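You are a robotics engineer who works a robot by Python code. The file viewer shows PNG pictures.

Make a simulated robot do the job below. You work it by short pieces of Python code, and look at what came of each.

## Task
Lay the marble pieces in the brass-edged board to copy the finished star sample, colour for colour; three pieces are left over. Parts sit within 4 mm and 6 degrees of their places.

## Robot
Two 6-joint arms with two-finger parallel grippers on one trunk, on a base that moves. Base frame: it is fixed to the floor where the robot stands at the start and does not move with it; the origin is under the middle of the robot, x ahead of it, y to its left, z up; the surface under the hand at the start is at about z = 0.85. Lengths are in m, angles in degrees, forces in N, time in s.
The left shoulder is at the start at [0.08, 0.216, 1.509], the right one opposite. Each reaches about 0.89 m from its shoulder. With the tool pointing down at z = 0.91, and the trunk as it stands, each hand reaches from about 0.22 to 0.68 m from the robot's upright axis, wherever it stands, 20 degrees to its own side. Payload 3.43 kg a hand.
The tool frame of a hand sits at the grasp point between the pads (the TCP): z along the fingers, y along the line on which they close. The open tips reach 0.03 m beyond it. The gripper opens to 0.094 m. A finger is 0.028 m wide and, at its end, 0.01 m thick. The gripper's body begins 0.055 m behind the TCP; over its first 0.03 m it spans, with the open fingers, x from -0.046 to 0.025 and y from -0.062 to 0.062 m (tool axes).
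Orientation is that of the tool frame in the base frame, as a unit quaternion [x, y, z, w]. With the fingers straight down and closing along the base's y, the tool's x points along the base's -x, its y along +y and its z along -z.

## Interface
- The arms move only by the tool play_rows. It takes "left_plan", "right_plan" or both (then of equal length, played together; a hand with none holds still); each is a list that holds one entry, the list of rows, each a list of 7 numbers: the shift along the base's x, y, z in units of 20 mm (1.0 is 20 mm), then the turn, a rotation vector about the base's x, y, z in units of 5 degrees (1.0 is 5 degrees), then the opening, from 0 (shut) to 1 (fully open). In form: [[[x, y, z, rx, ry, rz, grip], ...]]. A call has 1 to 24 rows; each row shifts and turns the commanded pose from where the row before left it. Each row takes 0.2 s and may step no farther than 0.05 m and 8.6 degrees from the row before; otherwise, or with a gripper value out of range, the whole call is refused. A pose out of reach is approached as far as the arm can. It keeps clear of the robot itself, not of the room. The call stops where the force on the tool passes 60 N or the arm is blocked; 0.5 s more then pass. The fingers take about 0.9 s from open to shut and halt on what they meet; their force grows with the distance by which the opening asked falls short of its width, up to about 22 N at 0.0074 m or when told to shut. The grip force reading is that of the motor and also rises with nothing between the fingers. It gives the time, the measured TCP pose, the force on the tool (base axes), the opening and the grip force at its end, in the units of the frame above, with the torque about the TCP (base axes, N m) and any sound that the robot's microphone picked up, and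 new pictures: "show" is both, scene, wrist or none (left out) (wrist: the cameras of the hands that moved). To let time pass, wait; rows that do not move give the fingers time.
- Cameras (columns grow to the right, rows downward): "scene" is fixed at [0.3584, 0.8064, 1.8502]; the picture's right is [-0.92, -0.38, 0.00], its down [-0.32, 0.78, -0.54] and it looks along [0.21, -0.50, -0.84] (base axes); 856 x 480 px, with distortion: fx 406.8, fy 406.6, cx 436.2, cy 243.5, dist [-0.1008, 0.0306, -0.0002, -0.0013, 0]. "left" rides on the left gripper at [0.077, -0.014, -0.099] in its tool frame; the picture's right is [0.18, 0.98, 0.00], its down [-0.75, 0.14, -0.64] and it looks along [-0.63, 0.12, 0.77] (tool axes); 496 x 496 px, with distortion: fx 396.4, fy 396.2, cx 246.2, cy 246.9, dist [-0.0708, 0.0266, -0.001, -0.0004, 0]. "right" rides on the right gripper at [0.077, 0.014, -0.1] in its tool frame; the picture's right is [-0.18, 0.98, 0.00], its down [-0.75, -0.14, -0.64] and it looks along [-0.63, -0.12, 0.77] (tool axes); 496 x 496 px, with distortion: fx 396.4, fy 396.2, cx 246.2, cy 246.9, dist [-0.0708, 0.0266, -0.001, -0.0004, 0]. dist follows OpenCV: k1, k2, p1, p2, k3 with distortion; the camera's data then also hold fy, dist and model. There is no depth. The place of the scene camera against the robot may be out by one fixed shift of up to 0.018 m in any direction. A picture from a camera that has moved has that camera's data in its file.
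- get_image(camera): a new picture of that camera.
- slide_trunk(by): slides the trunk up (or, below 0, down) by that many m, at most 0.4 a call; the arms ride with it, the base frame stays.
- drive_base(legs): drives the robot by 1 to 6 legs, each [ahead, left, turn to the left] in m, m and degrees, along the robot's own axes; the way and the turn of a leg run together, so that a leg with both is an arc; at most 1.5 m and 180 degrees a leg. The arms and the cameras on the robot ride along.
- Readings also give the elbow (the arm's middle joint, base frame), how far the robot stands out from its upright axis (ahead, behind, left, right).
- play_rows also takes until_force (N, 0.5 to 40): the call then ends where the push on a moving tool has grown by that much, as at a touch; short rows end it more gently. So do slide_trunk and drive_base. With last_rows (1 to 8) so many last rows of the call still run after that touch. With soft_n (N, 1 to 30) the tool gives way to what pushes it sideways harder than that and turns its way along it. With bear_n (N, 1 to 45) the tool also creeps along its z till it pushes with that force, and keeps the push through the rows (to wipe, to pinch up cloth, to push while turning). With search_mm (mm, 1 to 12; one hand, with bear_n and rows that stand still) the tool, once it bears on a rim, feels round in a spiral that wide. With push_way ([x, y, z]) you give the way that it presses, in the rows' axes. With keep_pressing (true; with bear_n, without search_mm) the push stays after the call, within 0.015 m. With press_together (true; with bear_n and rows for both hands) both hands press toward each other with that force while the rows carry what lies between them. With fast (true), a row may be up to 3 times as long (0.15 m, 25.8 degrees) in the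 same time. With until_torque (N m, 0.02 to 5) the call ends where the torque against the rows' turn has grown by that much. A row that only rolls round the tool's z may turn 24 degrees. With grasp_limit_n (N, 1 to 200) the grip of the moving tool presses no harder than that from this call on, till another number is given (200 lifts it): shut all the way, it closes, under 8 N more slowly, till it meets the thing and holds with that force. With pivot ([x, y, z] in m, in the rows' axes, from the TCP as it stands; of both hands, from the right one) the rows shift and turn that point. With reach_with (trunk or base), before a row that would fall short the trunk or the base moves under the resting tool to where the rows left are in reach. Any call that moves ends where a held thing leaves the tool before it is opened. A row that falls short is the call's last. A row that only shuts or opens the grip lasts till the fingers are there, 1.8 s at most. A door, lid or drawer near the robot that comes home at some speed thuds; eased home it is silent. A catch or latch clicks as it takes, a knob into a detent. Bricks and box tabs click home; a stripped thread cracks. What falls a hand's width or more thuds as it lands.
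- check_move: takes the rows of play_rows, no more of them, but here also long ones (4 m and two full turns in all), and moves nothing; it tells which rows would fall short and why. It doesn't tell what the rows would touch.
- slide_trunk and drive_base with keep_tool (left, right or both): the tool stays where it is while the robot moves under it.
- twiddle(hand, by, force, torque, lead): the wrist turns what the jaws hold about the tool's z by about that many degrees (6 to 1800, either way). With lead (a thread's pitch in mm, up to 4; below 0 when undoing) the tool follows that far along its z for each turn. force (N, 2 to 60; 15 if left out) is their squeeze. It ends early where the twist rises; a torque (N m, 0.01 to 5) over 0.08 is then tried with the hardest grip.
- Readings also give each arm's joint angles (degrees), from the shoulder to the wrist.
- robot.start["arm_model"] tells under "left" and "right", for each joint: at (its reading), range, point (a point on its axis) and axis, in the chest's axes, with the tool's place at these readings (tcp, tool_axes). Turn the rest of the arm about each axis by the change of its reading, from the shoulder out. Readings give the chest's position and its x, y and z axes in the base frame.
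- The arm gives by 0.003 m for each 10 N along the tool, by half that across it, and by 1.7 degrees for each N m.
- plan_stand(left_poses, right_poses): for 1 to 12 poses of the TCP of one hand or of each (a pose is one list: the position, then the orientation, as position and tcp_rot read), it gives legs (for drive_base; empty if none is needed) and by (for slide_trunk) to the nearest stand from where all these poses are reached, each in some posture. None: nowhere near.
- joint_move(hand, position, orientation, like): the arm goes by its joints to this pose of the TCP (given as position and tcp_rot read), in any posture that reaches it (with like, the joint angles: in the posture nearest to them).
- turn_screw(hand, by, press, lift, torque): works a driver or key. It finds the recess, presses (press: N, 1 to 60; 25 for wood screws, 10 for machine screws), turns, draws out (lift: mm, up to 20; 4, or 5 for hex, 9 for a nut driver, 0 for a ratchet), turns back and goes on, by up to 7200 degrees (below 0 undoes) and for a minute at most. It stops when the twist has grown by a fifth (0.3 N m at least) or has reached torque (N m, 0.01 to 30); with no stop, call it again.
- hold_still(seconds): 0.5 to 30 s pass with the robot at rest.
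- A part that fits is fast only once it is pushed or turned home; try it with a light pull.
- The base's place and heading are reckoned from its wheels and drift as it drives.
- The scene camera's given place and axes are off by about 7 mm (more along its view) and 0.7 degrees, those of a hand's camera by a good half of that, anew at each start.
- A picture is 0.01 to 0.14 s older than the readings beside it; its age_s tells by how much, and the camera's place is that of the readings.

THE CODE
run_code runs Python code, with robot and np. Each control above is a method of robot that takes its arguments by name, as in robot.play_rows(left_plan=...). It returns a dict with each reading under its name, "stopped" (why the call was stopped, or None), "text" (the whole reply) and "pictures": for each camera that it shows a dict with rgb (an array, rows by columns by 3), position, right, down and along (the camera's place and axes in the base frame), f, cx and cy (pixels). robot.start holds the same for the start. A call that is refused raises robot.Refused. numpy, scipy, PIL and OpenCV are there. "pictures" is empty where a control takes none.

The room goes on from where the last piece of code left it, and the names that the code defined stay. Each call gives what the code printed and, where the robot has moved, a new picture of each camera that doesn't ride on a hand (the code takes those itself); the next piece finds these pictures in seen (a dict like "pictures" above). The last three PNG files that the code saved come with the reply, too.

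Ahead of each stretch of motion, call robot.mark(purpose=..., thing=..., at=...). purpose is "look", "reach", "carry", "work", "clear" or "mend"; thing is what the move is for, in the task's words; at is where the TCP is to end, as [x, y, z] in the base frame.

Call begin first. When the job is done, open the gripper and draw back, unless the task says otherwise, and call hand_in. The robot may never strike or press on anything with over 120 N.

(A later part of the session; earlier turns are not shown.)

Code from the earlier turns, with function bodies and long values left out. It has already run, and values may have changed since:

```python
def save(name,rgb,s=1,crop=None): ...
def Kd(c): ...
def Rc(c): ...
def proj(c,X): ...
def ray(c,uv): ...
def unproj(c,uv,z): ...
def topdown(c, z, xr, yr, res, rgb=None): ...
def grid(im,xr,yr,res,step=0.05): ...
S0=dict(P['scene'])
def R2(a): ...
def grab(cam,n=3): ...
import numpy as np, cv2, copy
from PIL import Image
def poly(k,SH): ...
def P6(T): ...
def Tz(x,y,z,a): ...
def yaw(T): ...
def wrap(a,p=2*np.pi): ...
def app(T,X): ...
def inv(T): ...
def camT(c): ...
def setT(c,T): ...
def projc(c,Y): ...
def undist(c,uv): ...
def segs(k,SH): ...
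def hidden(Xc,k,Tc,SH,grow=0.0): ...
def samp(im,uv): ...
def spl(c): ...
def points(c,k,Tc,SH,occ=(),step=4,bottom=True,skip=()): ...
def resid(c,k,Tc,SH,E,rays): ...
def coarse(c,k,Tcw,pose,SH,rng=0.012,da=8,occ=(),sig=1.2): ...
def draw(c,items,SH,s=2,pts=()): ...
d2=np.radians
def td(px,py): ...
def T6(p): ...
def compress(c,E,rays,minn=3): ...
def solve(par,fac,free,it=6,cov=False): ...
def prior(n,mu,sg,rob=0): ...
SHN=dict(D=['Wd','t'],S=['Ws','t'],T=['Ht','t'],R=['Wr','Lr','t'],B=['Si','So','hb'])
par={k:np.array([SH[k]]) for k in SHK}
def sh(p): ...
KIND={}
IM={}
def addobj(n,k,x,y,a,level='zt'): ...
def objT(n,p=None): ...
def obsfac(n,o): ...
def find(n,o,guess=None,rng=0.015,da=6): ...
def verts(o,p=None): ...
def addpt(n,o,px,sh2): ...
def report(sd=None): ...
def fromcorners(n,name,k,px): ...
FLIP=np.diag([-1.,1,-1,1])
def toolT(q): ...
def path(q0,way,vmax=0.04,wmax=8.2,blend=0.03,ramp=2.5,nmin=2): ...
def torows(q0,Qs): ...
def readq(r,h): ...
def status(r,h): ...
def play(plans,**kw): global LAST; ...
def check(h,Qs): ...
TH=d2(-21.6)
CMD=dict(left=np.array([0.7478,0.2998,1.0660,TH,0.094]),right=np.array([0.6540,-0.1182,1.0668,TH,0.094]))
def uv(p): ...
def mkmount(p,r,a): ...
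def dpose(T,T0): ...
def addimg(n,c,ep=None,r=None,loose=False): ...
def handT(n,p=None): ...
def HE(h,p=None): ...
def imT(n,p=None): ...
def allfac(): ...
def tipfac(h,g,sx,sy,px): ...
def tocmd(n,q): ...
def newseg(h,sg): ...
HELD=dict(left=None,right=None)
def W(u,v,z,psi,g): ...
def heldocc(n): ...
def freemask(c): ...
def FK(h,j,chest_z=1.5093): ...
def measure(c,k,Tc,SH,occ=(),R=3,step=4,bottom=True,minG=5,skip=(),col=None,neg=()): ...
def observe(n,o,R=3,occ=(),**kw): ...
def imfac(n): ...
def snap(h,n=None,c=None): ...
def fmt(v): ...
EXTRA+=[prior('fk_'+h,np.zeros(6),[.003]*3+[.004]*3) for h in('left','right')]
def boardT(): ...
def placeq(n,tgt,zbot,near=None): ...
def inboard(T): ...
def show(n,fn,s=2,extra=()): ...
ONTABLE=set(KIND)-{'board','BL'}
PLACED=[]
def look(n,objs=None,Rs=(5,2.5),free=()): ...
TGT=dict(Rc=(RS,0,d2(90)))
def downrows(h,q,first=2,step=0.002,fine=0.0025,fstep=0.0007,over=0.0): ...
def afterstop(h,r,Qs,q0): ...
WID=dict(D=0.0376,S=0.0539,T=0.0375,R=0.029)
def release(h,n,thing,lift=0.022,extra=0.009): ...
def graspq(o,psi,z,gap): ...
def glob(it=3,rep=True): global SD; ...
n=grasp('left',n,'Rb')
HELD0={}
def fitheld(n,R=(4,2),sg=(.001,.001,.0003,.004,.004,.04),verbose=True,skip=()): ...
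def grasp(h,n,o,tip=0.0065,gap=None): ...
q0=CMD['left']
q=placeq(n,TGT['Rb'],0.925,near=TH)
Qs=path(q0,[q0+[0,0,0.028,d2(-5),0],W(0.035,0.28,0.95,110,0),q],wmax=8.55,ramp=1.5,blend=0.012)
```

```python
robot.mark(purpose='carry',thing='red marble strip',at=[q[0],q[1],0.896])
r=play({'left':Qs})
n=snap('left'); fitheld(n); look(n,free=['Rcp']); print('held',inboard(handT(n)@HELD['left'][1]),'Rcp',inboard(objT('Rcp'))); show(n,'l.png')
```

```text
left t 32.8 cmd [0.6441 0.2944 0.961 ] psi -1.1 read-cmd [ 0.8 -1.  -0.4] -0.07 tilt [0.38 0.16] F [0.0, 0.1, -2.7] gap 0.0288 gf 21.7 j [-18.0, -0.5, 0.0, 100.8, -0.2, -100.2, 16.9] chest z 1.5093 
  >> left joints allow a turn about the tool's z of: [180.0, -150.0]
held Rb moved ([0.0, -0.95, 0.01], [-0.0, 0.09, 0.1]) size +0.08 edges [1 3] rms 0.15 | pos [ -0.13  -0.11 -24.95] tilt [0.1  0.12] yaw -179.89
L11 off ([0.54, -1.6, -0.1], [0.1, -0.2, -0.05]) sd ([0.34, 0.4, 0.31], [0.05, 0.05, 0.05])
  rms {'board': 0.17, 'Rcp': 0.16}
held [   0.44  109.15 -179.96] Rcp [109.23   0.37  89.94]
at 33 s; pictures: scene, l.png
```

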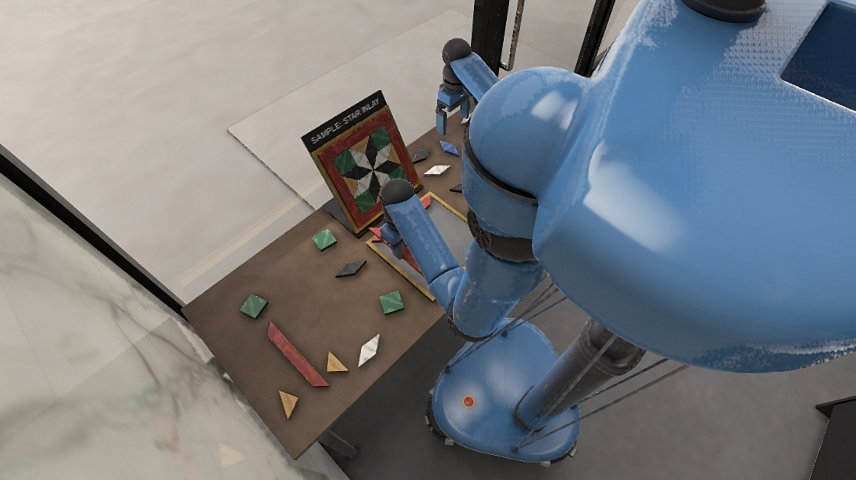

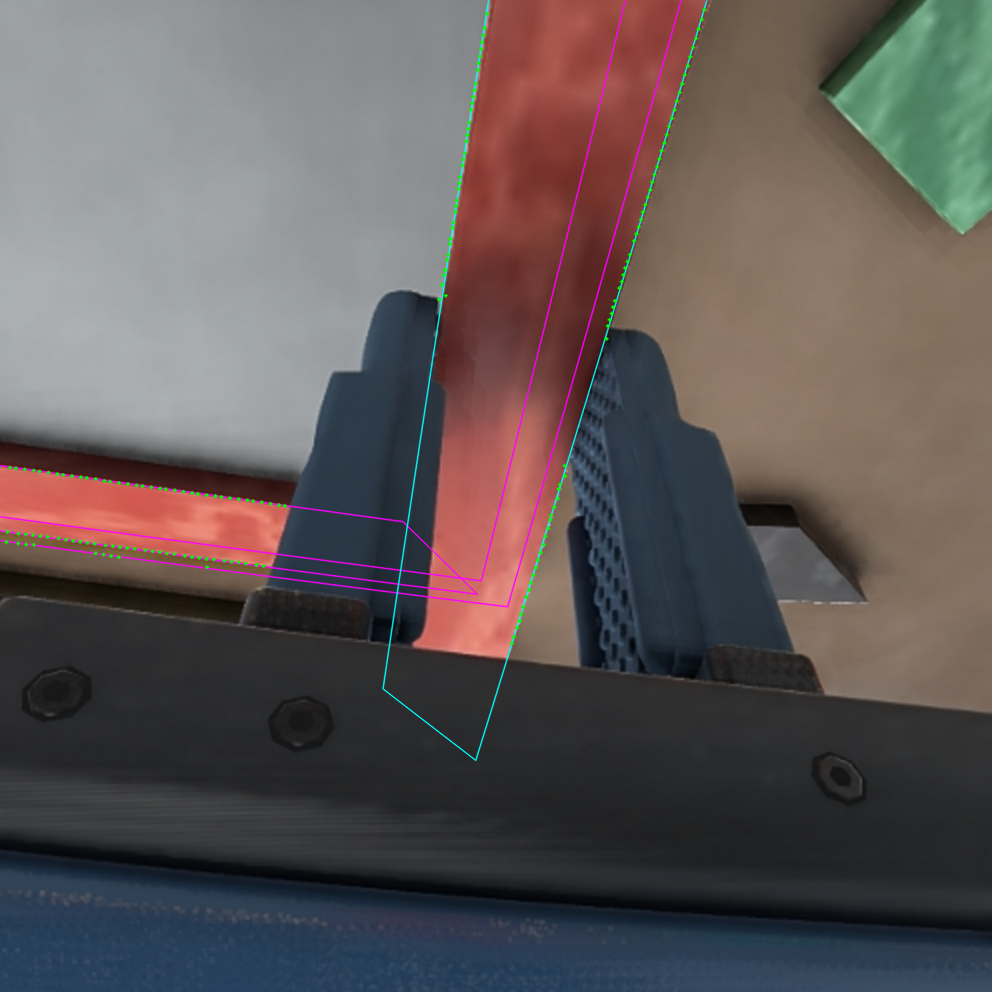

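```python
def hover(h,n,tgt,zbot=0.8750,free=None,vmax=0.022):
    q=placeq(n,tgt,zbot); r=play({h:path(CMD[h],[q],vmax=vmax)})
    return seeheld(h,free)
def seeheld(h,free=None,Rs=(5,2.5)):
    n=snap(h); fitheld(n); look(n,free=PLACED if free is None else free,Rs=Rs); T=handT(n)@HELD[h][1]
    print('held at',inboard(T),'underside %.4f'%(T[2,3]-par['t'][0]),'tilt',np.degrees(T[:2,2]).round(2),'tips %.4f'%(handT(n)[2,3]-0.03)); return n
n=hover('left',n,TGT['Rb']); show(n,'l.png')
```

```text
left t 34.1 cmd [0.6438 0.2948 0.9114] psi -1.1 read-cmd [ 0.3 -1.1  1.1] -0.03 tilt [0.38 0.16] F [-0.4, 0.0, -2.4] gap 0.0288 gf 21.6 j [-17.9, -0.6, 0.0, 92.2, -0.3, -91.5, 16.9] chest z 1.5093 
  >> left joints allow a turn about the tool's z of: [180.0, -150.0]
held Rb moved ([-0.0, -0.77, -0.03], [0.01, -0.02, -0.13]) size -0.08 edges [1 3] rms 0.06 | pos [ -0.13  -0.29 -24.98] tilt [0.22 0.13] yaw 179.89
L12 off ([0.13, -1.3, 0.78], [0.09, -0.21, 0.02]) sd ([0.39, 0.2, 0.4], [0.05, 0.05, 0.04])
  rms {'board': 0.1}
held at [ -0.49 109.34 179.85] underside 0.8758 tilt [ 0.04 -0.06] tips 0.8822
at 34 s; pictures: scene, l.png
```

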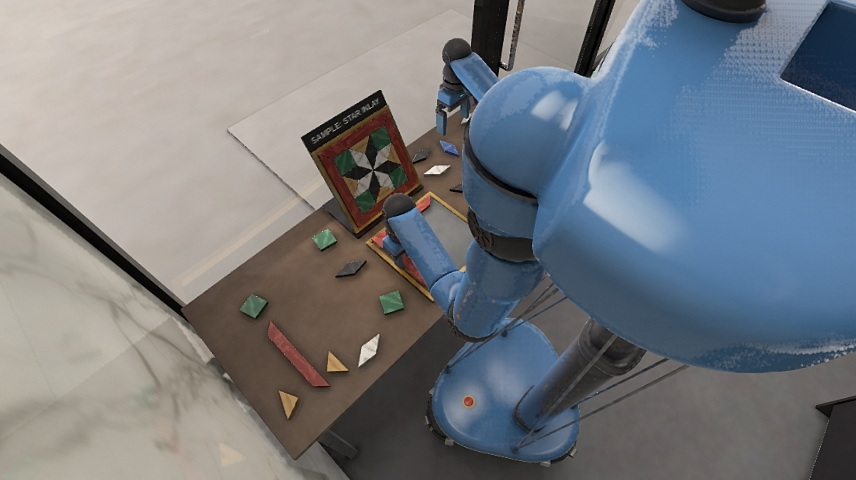

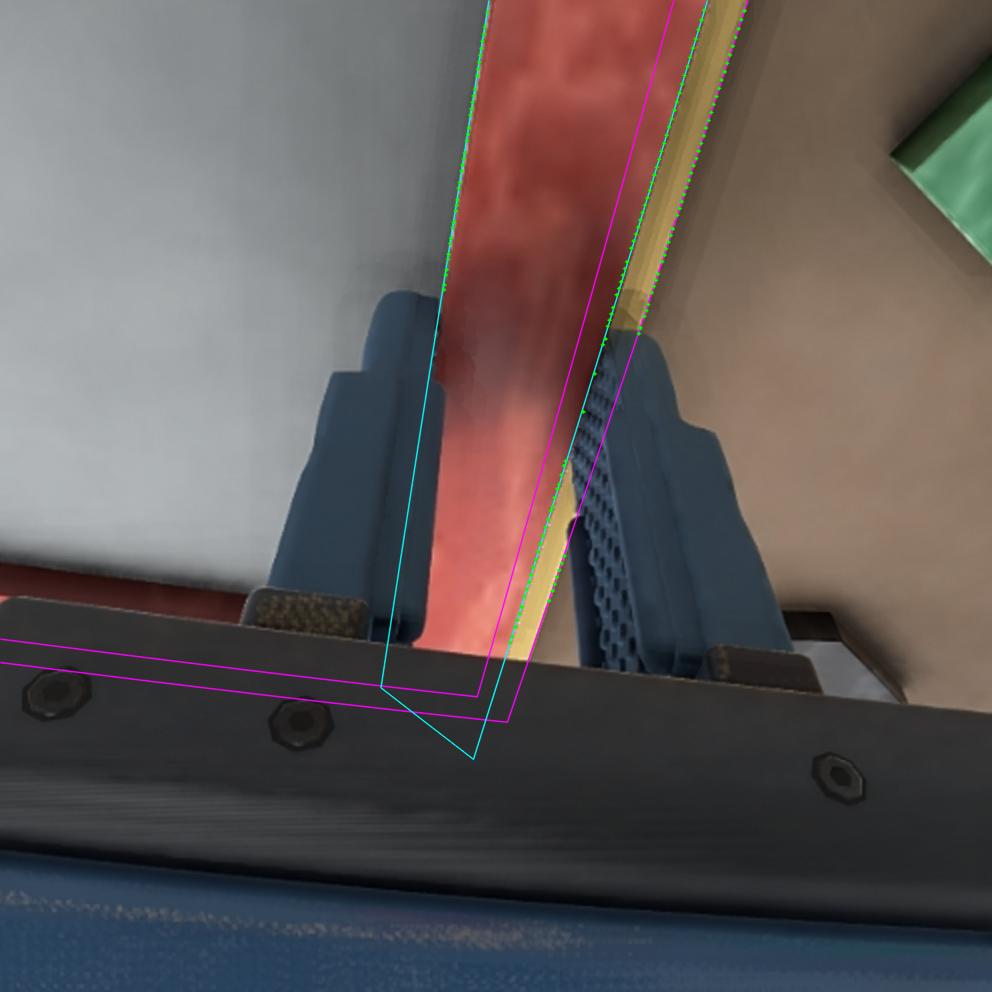

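```python
def setdown(h,n,tgt,zbot=None,over=0.002,force=3.5,**kw):
    q=placeq(n,tgt,par['zf'][0] if zbot is None else zbot); print('step mm',((q-CMD[h])[:3]*1000).round(2),'deg %.2f'%np.degrees(q[3]-CMD[h][3]))
    q0=CMD[h].copy(); Qs=downrows(h,q,over=over,**kw)
    r=play({h:Qs},until_force=force)
    if r['stopped']: afterstop(h,r,Qs,q0)
    print('torque',r[h+'_ft_torque']); return seeheld(h)
n=setdown('left',n,(0,0.1091,d2(179.93)),step=0.003); show(n,'l.png')
```

```text
step mm [  0.35  -0.41 -15.93] deg 0.08
left t 36.9 cmd [0.6442 0.2944 0.8935] psi -1.0 read-cmd [-1.9 -1.9  1.5] -0.11 tilt [0.38 0.16] F [-0.4, 0.6, 1.2] gap 0.0288 gf 22.0 j [-18.0, -0.2, 0.0, 88.6, -0.2, -88.3, 17.0] chest z 1.5094 
  >> left joints allow a turn about the tool's z of: [190.0, -150.0]
torque [0.08, 0.24, -0.02]
held Rb moved ([0.0, -0.98, -0.01], [0.0, 0.04, 0.03]) size +0.03 edges [1 3] rms 0.04 | pos [ -0.13  -0.09 -24.96] tilt [0.16 0.12] yaw -179.96
L13 off ([-0.33, -1.72, 1.1], [0.06, -0.2, -0.03]) sd ([0.39, 0.21, 0.39], [0.05, 0.05, 0.05])
  rms {'board': 0.06}
held at [  -0.26  108.72 -179.97] underside 0.8583 tilt [-0.01 -0.01] tips 0.8646
at 37 s; pictures: scene, l.png
```

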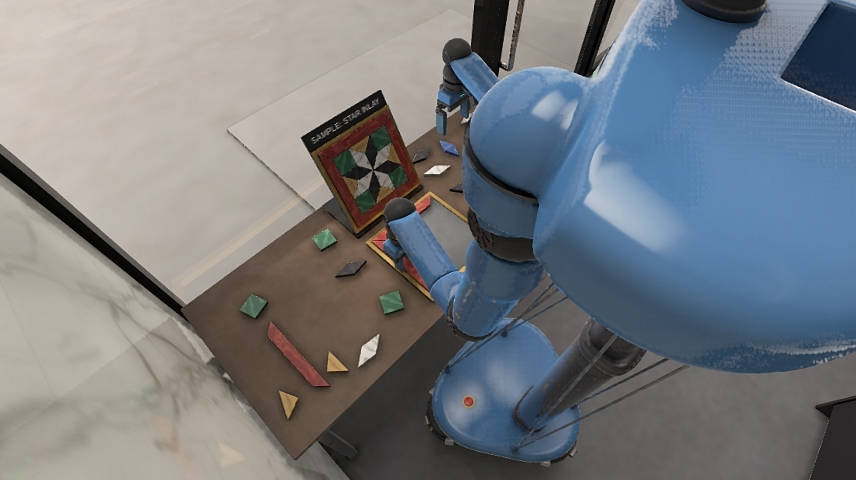

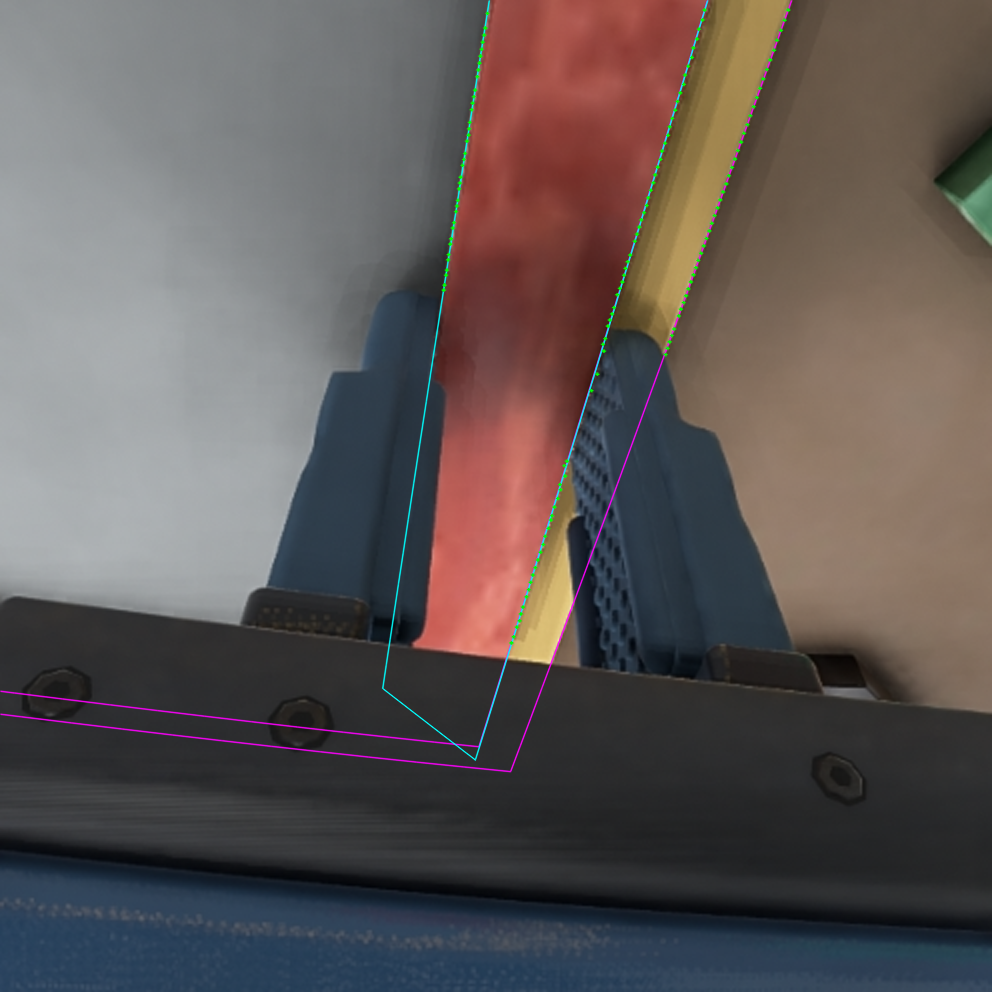

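```python
r=release('left',n,'red marble strip')
def approach(h,o,psi,thing,z=0.955,gap=None,via=None,up=0.02,others=0.2,Rs=(7,4,2.5),run=True):
    q=graspq(o,psi,z,gap or WID[KIND[o]]+0.015); q0=CMD[h]
    Qs=path(q0,([q0+[0,0,up,0,0]] if up else [])+(via or [])+[q],blend=0.04,wmax=8.5,ramp=2); t=check(h,Qs); print(len(Qs),'rows; psi %.1f;'%np.degrees(q[3]-par['o_board'][2]),t)
    if 'every row' not in t or not run: return None
    robot.mark(purpose='reach',thing=thing,at=[float(q[0]),float(q[1]),0.886])
    r=play({h:Qs}); n=snap(h)
    ob=[p for p in ONTABLE if np.linalg.norm(par['o_'+p][:2]-q[:2])<others]
    look(n,ob,Rs=Rs,free=ob); return n
n=approach('left','Ra',0,'red marble strip'); show(n,'l.png')
```

```text
left t 39.1 cmd [0.6442 0.2944 0.9155] psi -1.0 read-cmd [-1.1 -3.   1. ] -0.11 tilt [0.25 0.07] F [0.1, 0.0, 0.5] gap 0.0377 gf 0.1 j [-18.1, -0.6, 0.0, 92.8, -0.2, -92.0, 17.1] chest z 1.5093 
  >> left joints allow a turn about the tool's z of: [190.0, -150.0]
12 rows; psi 0.9; every row is in reach
left t 41.8 cmd [0.7995 0.6379 0.955 ] psi -0.1 read-cmd [ 0.8 -1.4  0.4] 0.05 tilt [ 0.18 -0.27] F [0.4, 0.3, -0.5] gap 0.0437 gf 0.0 j [37.4, 14.4, 0.0, 81.0, 0.3, -95.3, -37.4] chest z 1.5093 
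  >> left joints allow a turn about the tool's z of: [130.0, -210.0]
L14 off ([2.49, -0.65, -0.06], [-0.25, -0.15, 0.03]) sd ([0.28, 0.14, 0.27], [0.05, 0.04, 0.04])
  rms {'Ra': 0.22, 'Y1': 0.2, 'G1': 0.12}
at 42 s; pictures: scene, l.png
```

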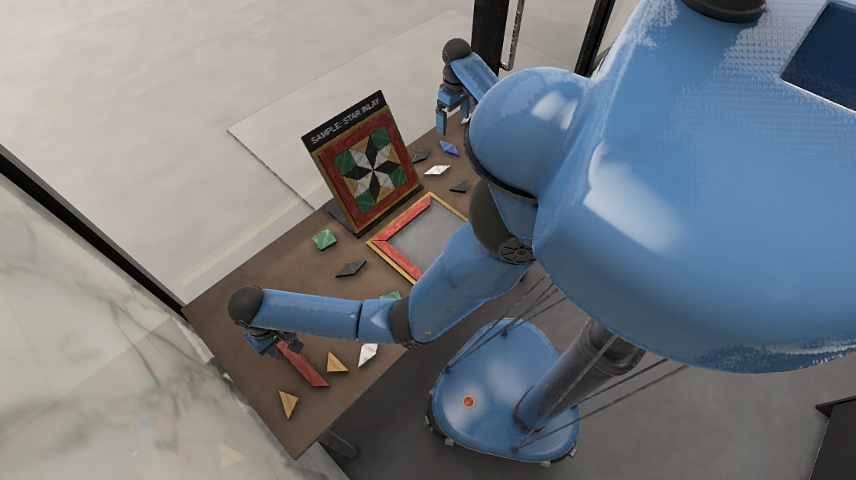

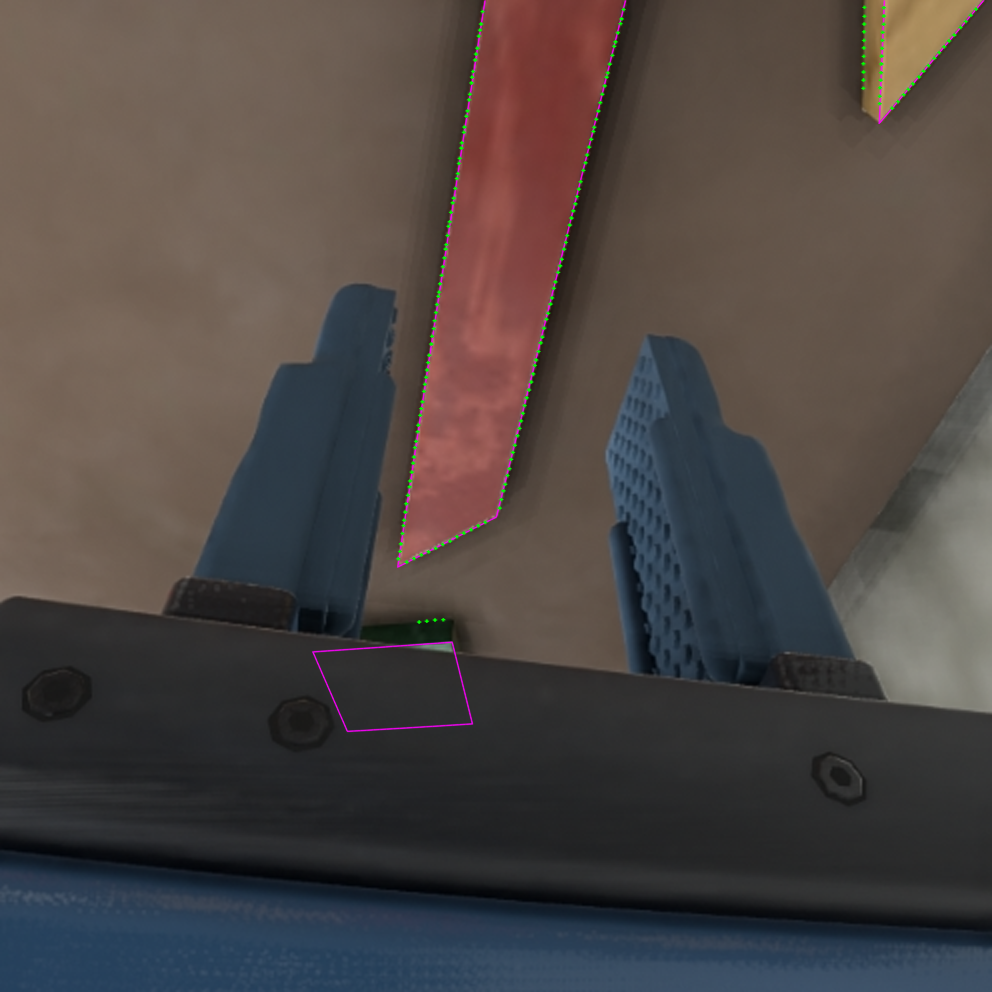

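```python
print(par['o_Ra'],IM[n]['c']['cmd'])
for o in list(IM['S0']['obs']): observe('S0',o,R=1.5,step=3,bottom=False)
glob(4); print(fmt(par['i_'+n]),par['o_Ra'])
for m in IM:
    if 'Ra' in IM[m]['obs']: print(m,IM[m]['obs']['Ra'][0],(obsfac(m,'Ra')[0](par)/IM[m]['obs']['Ra'][2]).round(2))
Sc=setT(S0,imT('S0'))
xr=(0.6,1.05);yr=(0.35,0.8)
im=topdown(Sc,0.8615,xr,yr,0.0005)
for o in ['Ra','Rb','Rc','G1','Y1','Y2']:
    v=app(objT(o),verts(o)); cv2.polylines(im,[np.round(np.c_[(yr[1]-v[:,1])/.0005,(xr[1]-v[:,0])/.0005]).astype(np.int32)],True,(0,255,255),1)
Image.fromarray(im).save('s.png')
```

```text
[ 0.79887443  0.63814595 -0.37924735] [ 0.79954025  0.63788203  0.955      -0.37910958  0.044     ]
cost 364.4
Wd [37.44] ; Ws [53.95] ; Ht [37.66] ; Wr [28.94] ; Lr [245.48] ; t [11.34] ; Si [124.46] ; So [136.2] ; hb [4.08] ; zt [850.32] ; zf [860.03] ; 
he_left [-2.47 -0.82  0.99] [ 0.089 -0.274 -0.053] 
he_right [ 2.44 -1.66  2.3 ] [-0.118  0.068  0.073] 
he_scene [-6.8  -6.46 -6.94] [0.327 1.484 0.918] 
ep0 [-0.0031 -0.0018 -0.0081] board [0.6022 0.1925] -22.6
([2.1, -0.7, 0.04], [-0.25, -0.17, 0.02]) [ 0.79849552  0.63812452 -0.37892701]
S0 [0 0 1 1 2 2 3 3] [ 0.03  0.08  0.07  0.01 -0.12 -0.07  0.04  0.03]
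L9 [1 1 3 3 7 7] [-0.14 -0.07  0.07  0.15 -0.24 -0.28]
L10 [7 7] [ 0.02 -0.06]
L14 [0 0 1 1 3 3] [ 0.01 -0.05  0.29  0.17  0.24  0.21]
at 42 s; pictures: s.png
```

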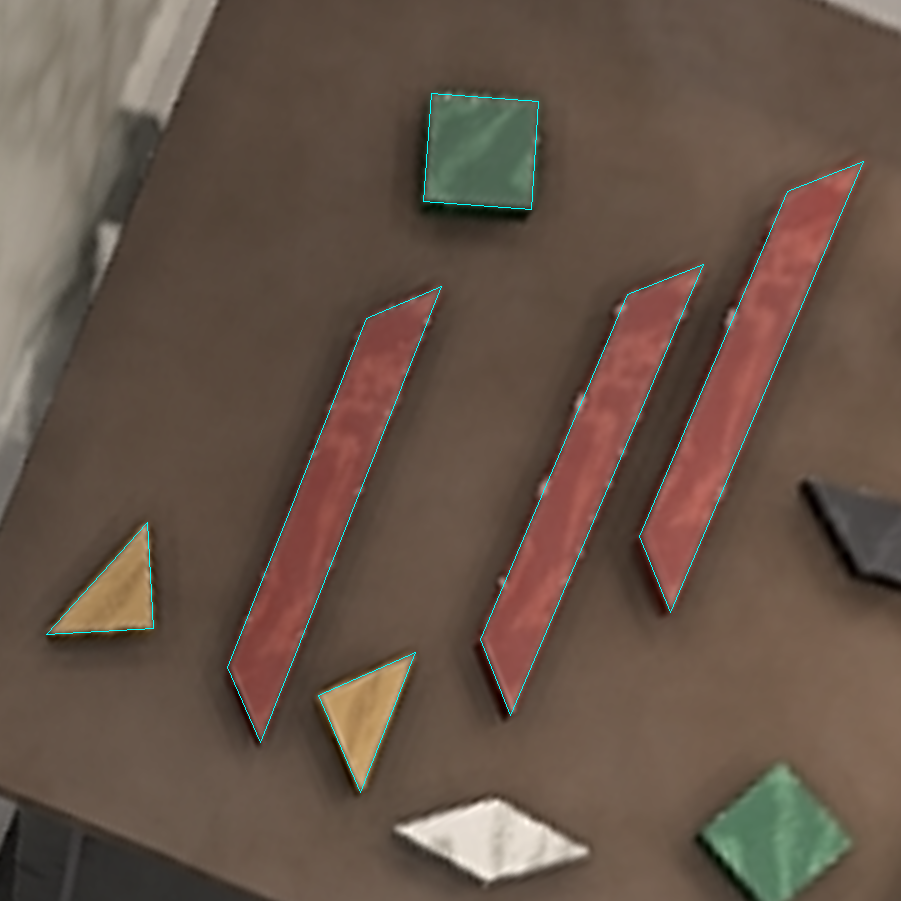

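```python
def tocmd(n,q,al=0.25):
    g=par[IM[n]['seg']]; d=g+al*(par['i_'+n]-g); q=np.array(q,float); q[:3]-=d[:3]; q[3]-=d[5]; return q
def placeq(n,tgt,zbot,near=None,al=1.0):
    h=IM[n]['c']['cam']; o,Th=HELD[h]; Hn=handT(n); cur=Hn@Th; G=boardT()@Tz(tgt[0],tgt[1],0,tgt[2])
    sym={'D':np.pi,'S':np.pi/2}.get(KIND[o],2*np.pi); cm=IM[n]['c']['cmd']
    da=wrap(yaw(G)-yaw(cur),sym)
    if near is not None: da=near-cm[3]+wrap(cm[3]+da-near,sym)
    off=cur[:3,3]-Hn[:3,3]; off[:2]=R2(da)@off[:2]
    want=np.r_[G[:2,3],zbot+par['t'][0]]-off
    back=(1-al)*(par['i_'+n]-par[IM[n]['seg']])[:3]
    return np.r_[cm[:3]+want-Hn[:3,3]+back,cm[3]+da,0]
def carry(h,n,tgt,thing,psi=None,zbot=0.8750,zc=0.935,via=None,run=True,drop=0.018):
    q0=CMD[h]; q=placeq(n,tgt,zbot,near=None if psi is None else par['o_board'][2]+d2(psi),al=0)
    a=q0.copy(); a[2]=zc; b=q.copy(); b[2]=max(zc,q[2]+drop)
    Qs=path(q0,[a]+(via or [])+[b,q],wmax=8.5,ramp=2,blend=0.025,vmax=0.036)
    Qs=np.r_[Qs[:-1],[(Qs[-2]*0.3+Qs[-1]*0.7)],Qs[-1:]]
    t=check(h,Qs); print(len(Qs),'rows; psi %.1f;'%np.degrees(q[3]-par['o_board'][2]),t)
    if 'every row' not in t or not run: return None
    robot.mark(purpose='carry',thing=thing,at=[float(q[0]),float(q[1]),float(q[2]-zbot+0.862)])
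    r=play({h:Qs}); return seeheld(h)
n=grasp('left',n,'Ra'); show(n,'r.png')
TGT['Ra']=(-0.1092,0,d2(-90))
if abs(LAST['left_finger_gap']-0.0287)<0.001:
    n=carry('left',n,TGT['Ra'],'red marble strip',psi=-90); show(n,'l.png')
```

```text
left t 44.2 cmd [0.7976 0.6393 0.8865] psi -0.1 read-cmd [ 0.7 -1.6 -1.5] 0.06 tilt [ 0.18 -0.27] F [-0.2, 0.1, 1.1] gap 0.0286 gf 22.1 j [37.6, 15.5, 0.0, 66.8, 0.3, -82.2, -37.6] chest z 1.5093 
  >> left joints allow a turn about the tool's z of: [130.0, -210.0]
L15 off ([0.35, -1.42, -1.29], [-0.21, -0.17, 0.1]) sd ([0.42, 0.42, 0.42], [0.05, 0.05, 0.05])
  rms {}
held Ra moved ([0.0, -0.56, -0.01], [-0.0, -0.03, 0.07]) size +0.08 edges [1 3] rms 0.03 | pos [  0.29  -0.12 -23.57] tilt [ 0.21 -0.13] yaw -0.00
19 rows; psi -90.1; every row is in reach
left t 48.3 cmd [0.5013 0.2362 0.9095] psi -91.1 read-cmd [ 0.   0.3 -0.2] -0.15 tilt [-0.06 -0.32] F [-0.1, -0.2, -2.4] gap 0.0286 gf 22.5 j [-43.5, -7.2, 0.0, 98.5, 0.2, -91.1, -47.7] chest z 1.5093 
  >> left joints allow a turn about the tool's z of: [120.0, -220.0]
held Ra moved ([0.0, -0.5, -0.01], [-0.0, -0.01, 0.09]) size +0.07 edges [1 3] rms 0.01 | pos [  0.29  -0.06 -23.57] tilt [ 0.22 -0.13] yaw 0.02
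L16 off ([0.38, -0.68, -0.3], [-0.22, 0.07, -0.11]) sd ([0.17, 0.39, 0.41], [0.05, 0.05, 0.05])
  rms {'board': 0.05}
held at [-109.41    0.63  -90.19] underside 0.8743 tilt [-0.14  0.07] tips 0.8792
at 48 s; pictures: scene, r.png, l.png
```

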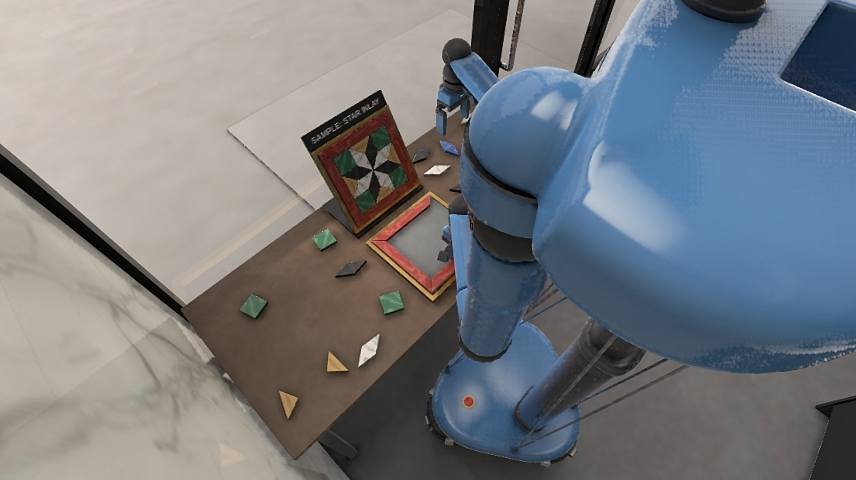

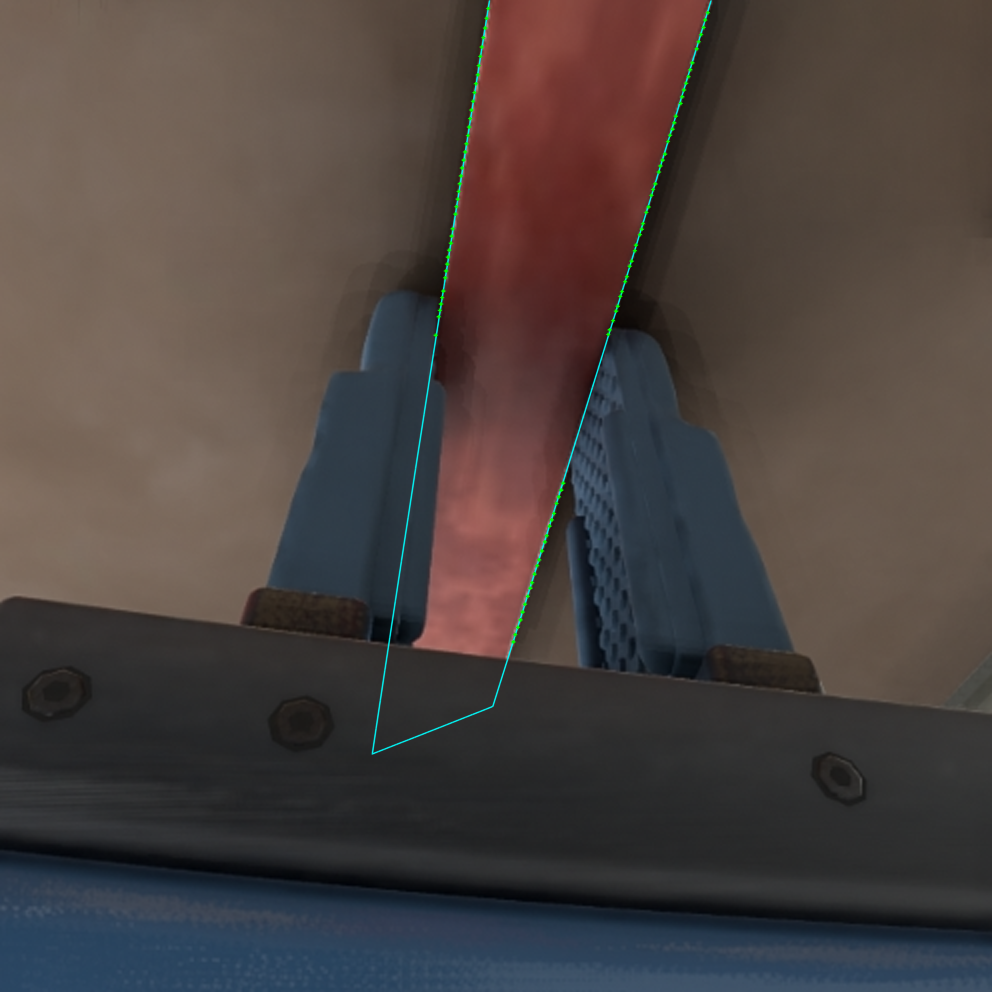

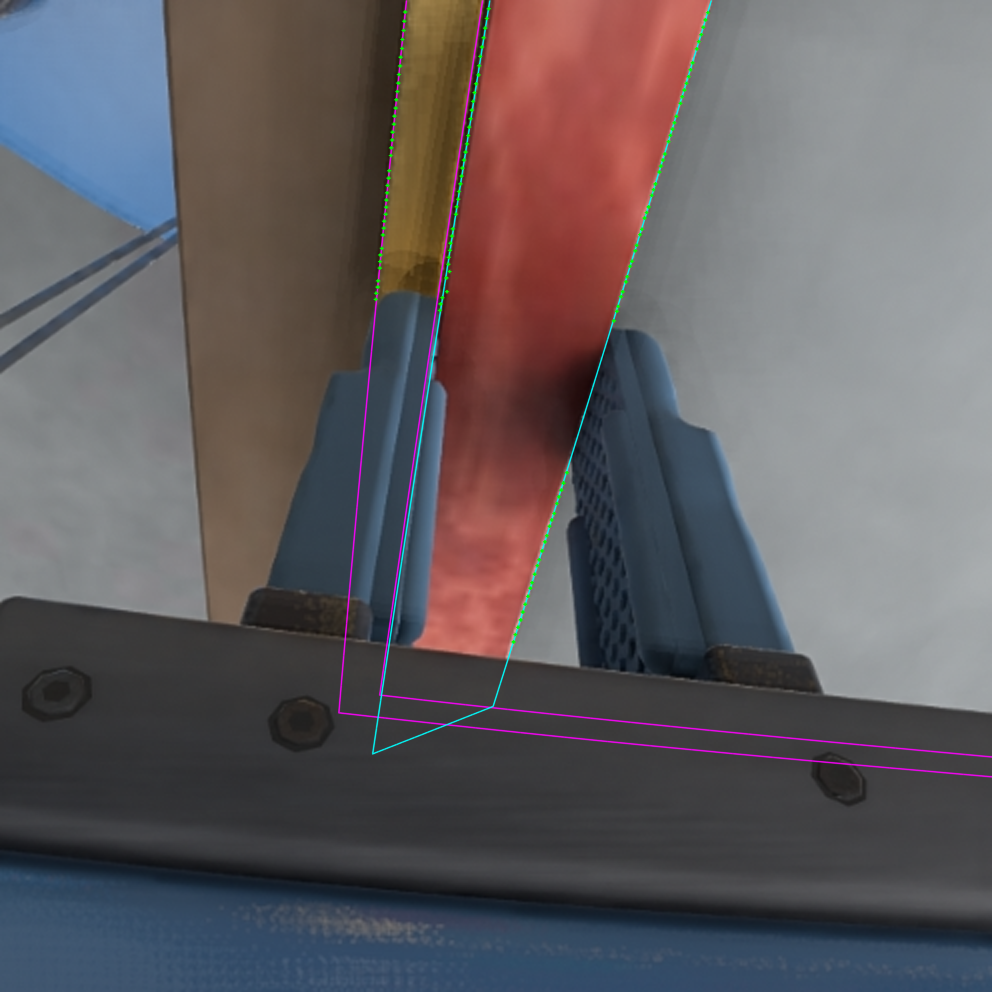

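```python
n=setdown('left',n,(-0.1092,-0.0002,d2(-90)),step=0.003,over=0.0015); show(n,'l.png')
save('s.png',grab('scene',2)['rgb'],6,(350,180,470,310))
```

```text
step mm [ -0.12  -0.84 -14.26] deg 0.19
left t 51.5 cmd [0.5012 0.2353 0.8937] psi -90.9 read-cmd [ 1.3 -1.1  2.4] -0.33 tilt [-0.1  -0.06] F [0.0, -0.8, -2.6] gap 0.0286 gf 22.0 j [-43.5, -6.8, 0.0, 95.6, 0.2, -88.7, -47.6] chest z 1.5093 STOP: stopped in row 12 (left hand): the force on the tool changed by as much as was asked; the commanded pose now lies on the row's line, as far along as the tool got
  >> left joints allow a turn about the tool's z of: [120.0, -220.0] | stopped in row 12 (left hand): the force on the tool changed by as much as was asked; the commanded pose now lies on the row's line, as far along as the tool got
cmd now [ 0.5012  0.2353  0.8952 -1.9636  0.    ]
torque [0.0, 0.0, -0.01]
held Ra moved ([0.0, -0.52, -0.02], [-0.0, -0.08, 0.07]) size +0.06 edges [1 3] rms 0.10 | pos [  0.29  -0.08 -23.57] tilt [ 0.16 -0.13] yaw -0.00
L17 off ([0.89, -0.73, -0.49], [-0.13, 0.08, -0.21]) sd ([0.17, 0.38, 0.37], [0.05, 0.05, 0.05])
  rms {'board': 0.45}
held at [-1.0875e+02 -2.0000e-02 -9.0120e+01] underside 0.8598 tilt [-0.1   0.04] tips 0.8647
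at 52 s; pictures: scene, l.png, s.png
```

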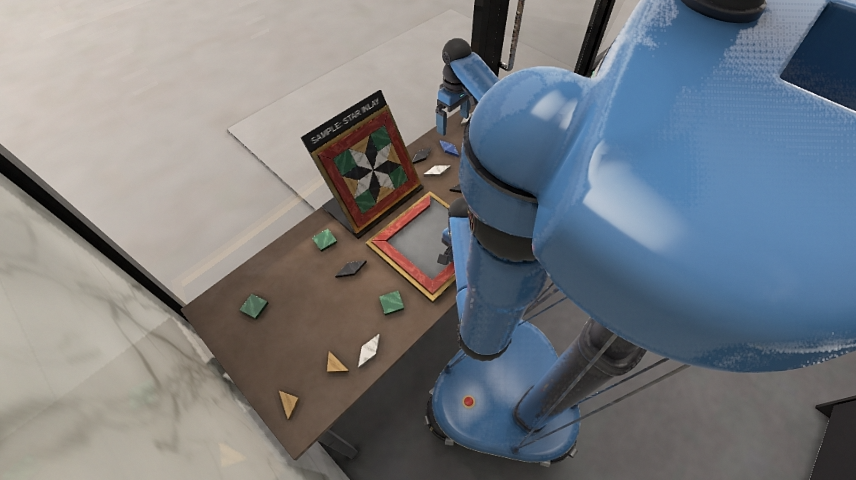

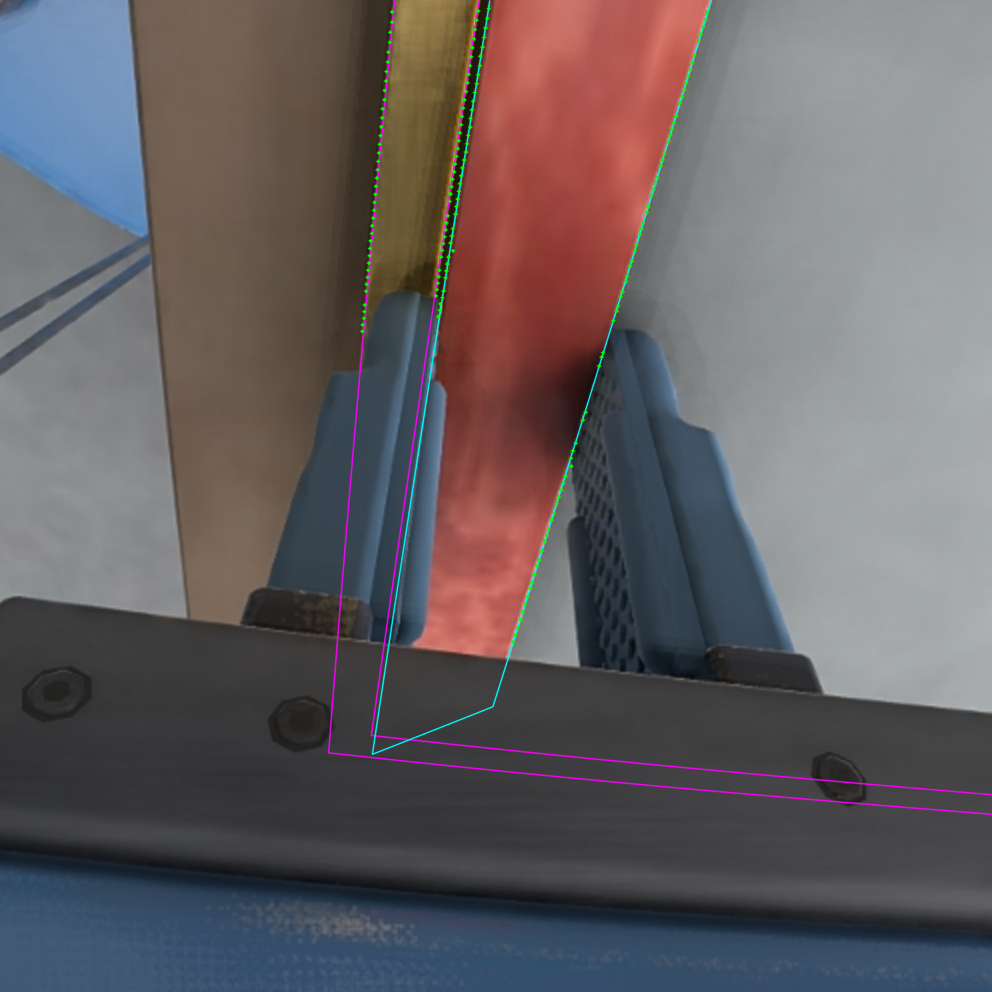

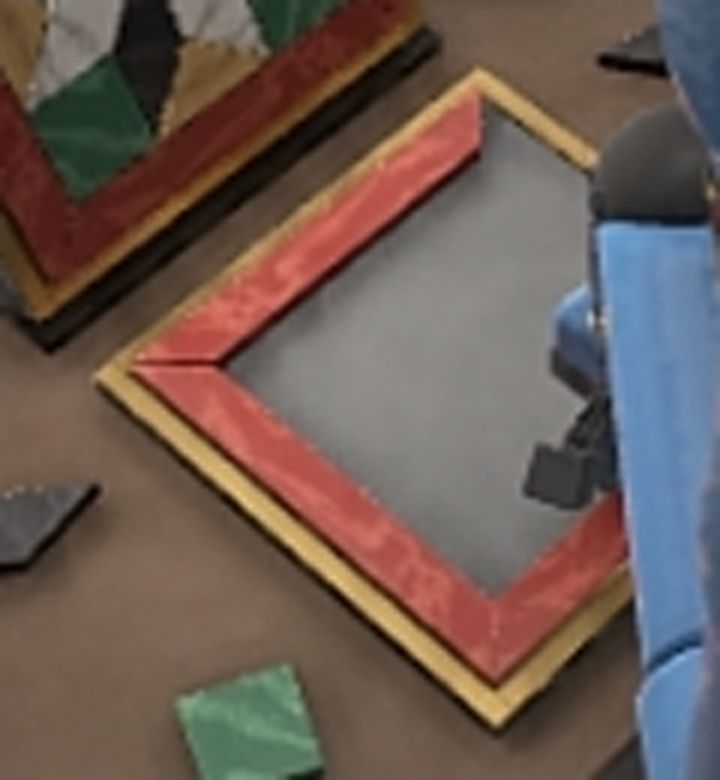

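```python
def release(h,n,thing,lift=0.022,extra=0.009,nudge=None):
    o,Th=HELD[h]; T=handT(n)@Th; new=o+'p'; pre=[]; q=CMD[h].copy()
    if nudge is not None:
        dxy=R2(par['o_board'][2])@np.array(nudge[:2]); T[:2,3]+=dxy; q[:2]+=dxy; q[2]+=nudge[2]; pre=[q.copy(),q.copy()]
    addobj(new,KIND[o],T[0,3],T[1,3],yaw(T),'zf'); PLACED.append(new); ONTABLE.discard(o)
    EXTRA.append(prior('o_'+new,par['o_'+new].copy(),[.0008,.0008,.01],3))
    q[4]=WID[KIND[o]]+extra; q2=q+[0,0,lift,0,0]
    robot.mark(purpose='clear',thing=thing,at=q2[:3].tolist())
    r=play({h:np.r_[pre+[q],path(q,[q2],vmax=0.015,ramp=1.5)]}); HELD[h]=None; return r
r=release('left',n,'red marble strip',nudge=(-0.0006,0,0))
n=approach('left','G3',-116,'green marble square',z=0.915,up=0.012,via=[W(-0.07,0.16,0.93,-110,0.069)]); nG3=n; show(n,'l.png')
Qs=path(CMD['right'],[W(-0.06,-0.44,1.035,0,0.094)]); print(check('right',Qs))
```

```text
left t 53.2 cmd [0.5006 0.2356 0.9172] psi -90.9 read-cmd [-0.3 -1.1 -1. ] -0.18 tilt [ 0.03 -0.25] F [-0.8, -0.2, -0.1] gap 0.0375 gf 0.0 j [-43.8, -7.2, 0.0, 99.9, 0.1, -92.4, -47.2] chest z 1.5093 
  >> left joints allow a turn about the tool's z of: [120.0, -220.0]
8 rows; psi -116.5; every row is in reach
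left t 55.3 cmd [0.631  0.4121 0.915 ] psi -117.5 read-cmd [-0.7 -1.4 -1. ] 0.08 tilt [-0.32 -0.12] F [0.0, 0.3, -0.1] gap 0.069 gf 0.1 j [-0.6, -11.8, 0.0, 103.8, 0.2, -92.2, -116.9] chest z 1.5093 
  >> left joints allow a turn about the tool's z of: [50.0, -290.0]
L18 off ([-0.79, -0.96, 0.4], [-0.11, 0.25, 0.0]) sd ([0.11, 0.11, 0.15], [0.05, 0.05, 0.05])
  rms {'G3': 0.15}
every row is in reach
at 55 s; pictures: scene, l.png
```

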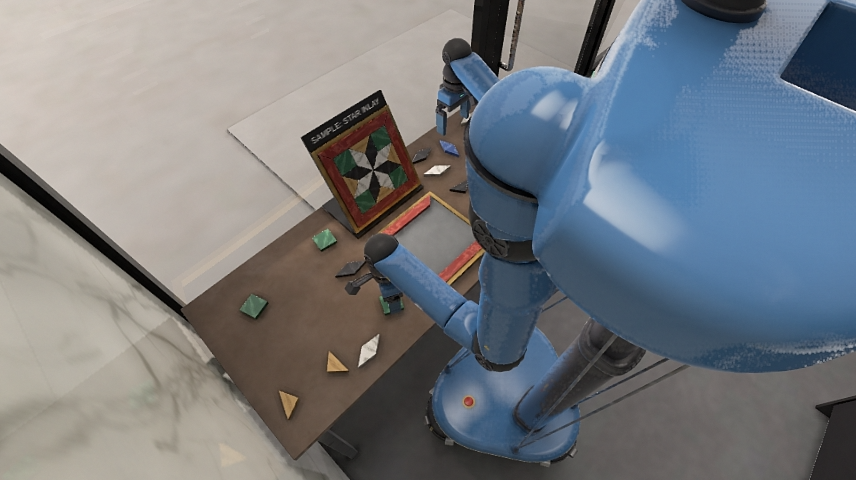

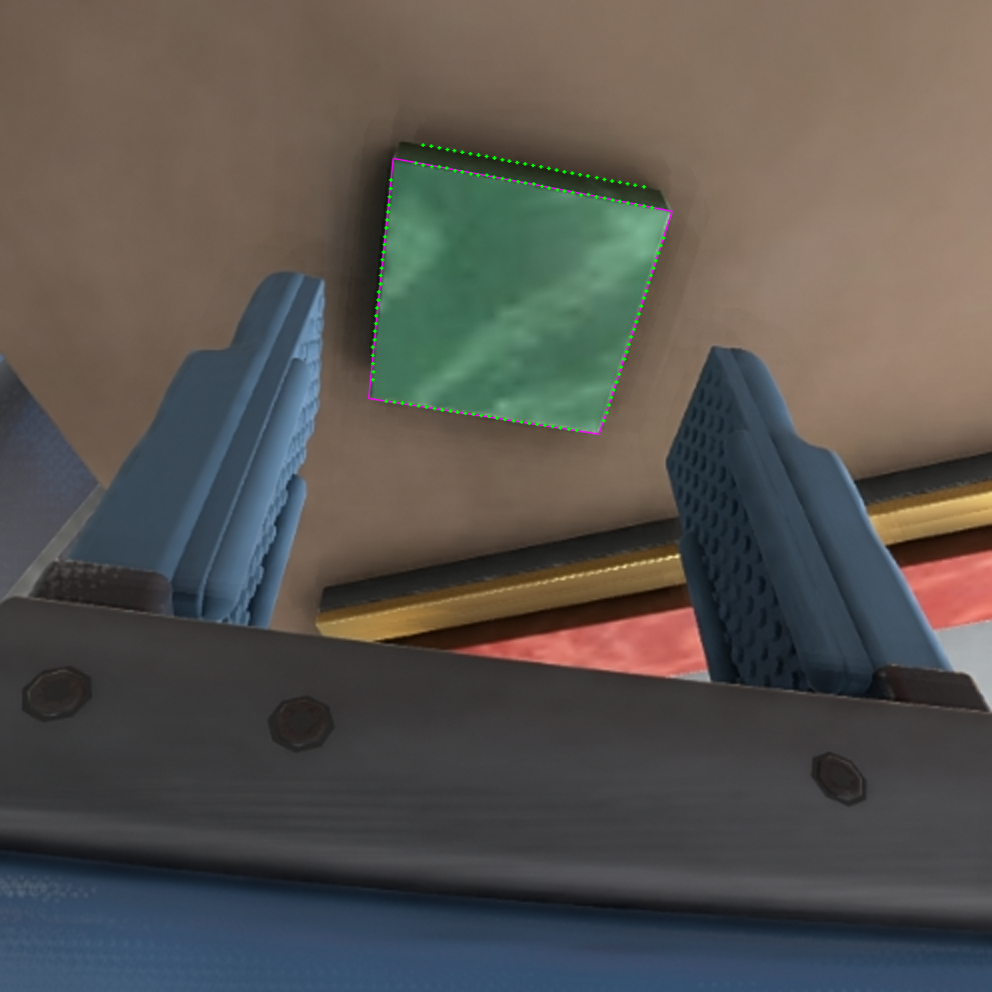

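```python
Qs=path(CMD['right'],[W(-0.06,-0.44,1.035,0,0.094)])
robot.mark(purpose='look',thing='marble pieces hidden from the fixed camera',at=Qs[-1][:3].tolist())
r=play({'right':Qs})
n=snap('right'); nR2=n; look(n,['Rd','B4','W4','W3','W2'],Rs=(7,4,2.5),free=['Rd','B4','W4','W3','W2']); show(n,'r.png')
```

```text
right t 57.8 cmd [ 0.3777 -0.1906  1.035 ] psi -1.0 read-cmd [ 0.2 -1.   0.5] 0.12 tilt [0. 0.] F [0.4, -0.8, -0.5] gap 0.0938 gf 0.1 j [40.2, 1.0, 0.0, 112.6, 0.0, -113.6, -39.3] chest z 1.5093 
  >> right joints allow a turn about the tool's z of: [210.0, -130.0]
R19 off ([0.71, 0.81, 0.43], [-0.02, -0.06, 0.11]) sd ([0.28, 0.26, 0.26], [0.04, 0.04, 0.04])
  rms {'Rd': 0.19, 'B4': 0.29, 'W4': 0.13}
at 58 s; pictures: scene, r.png
```

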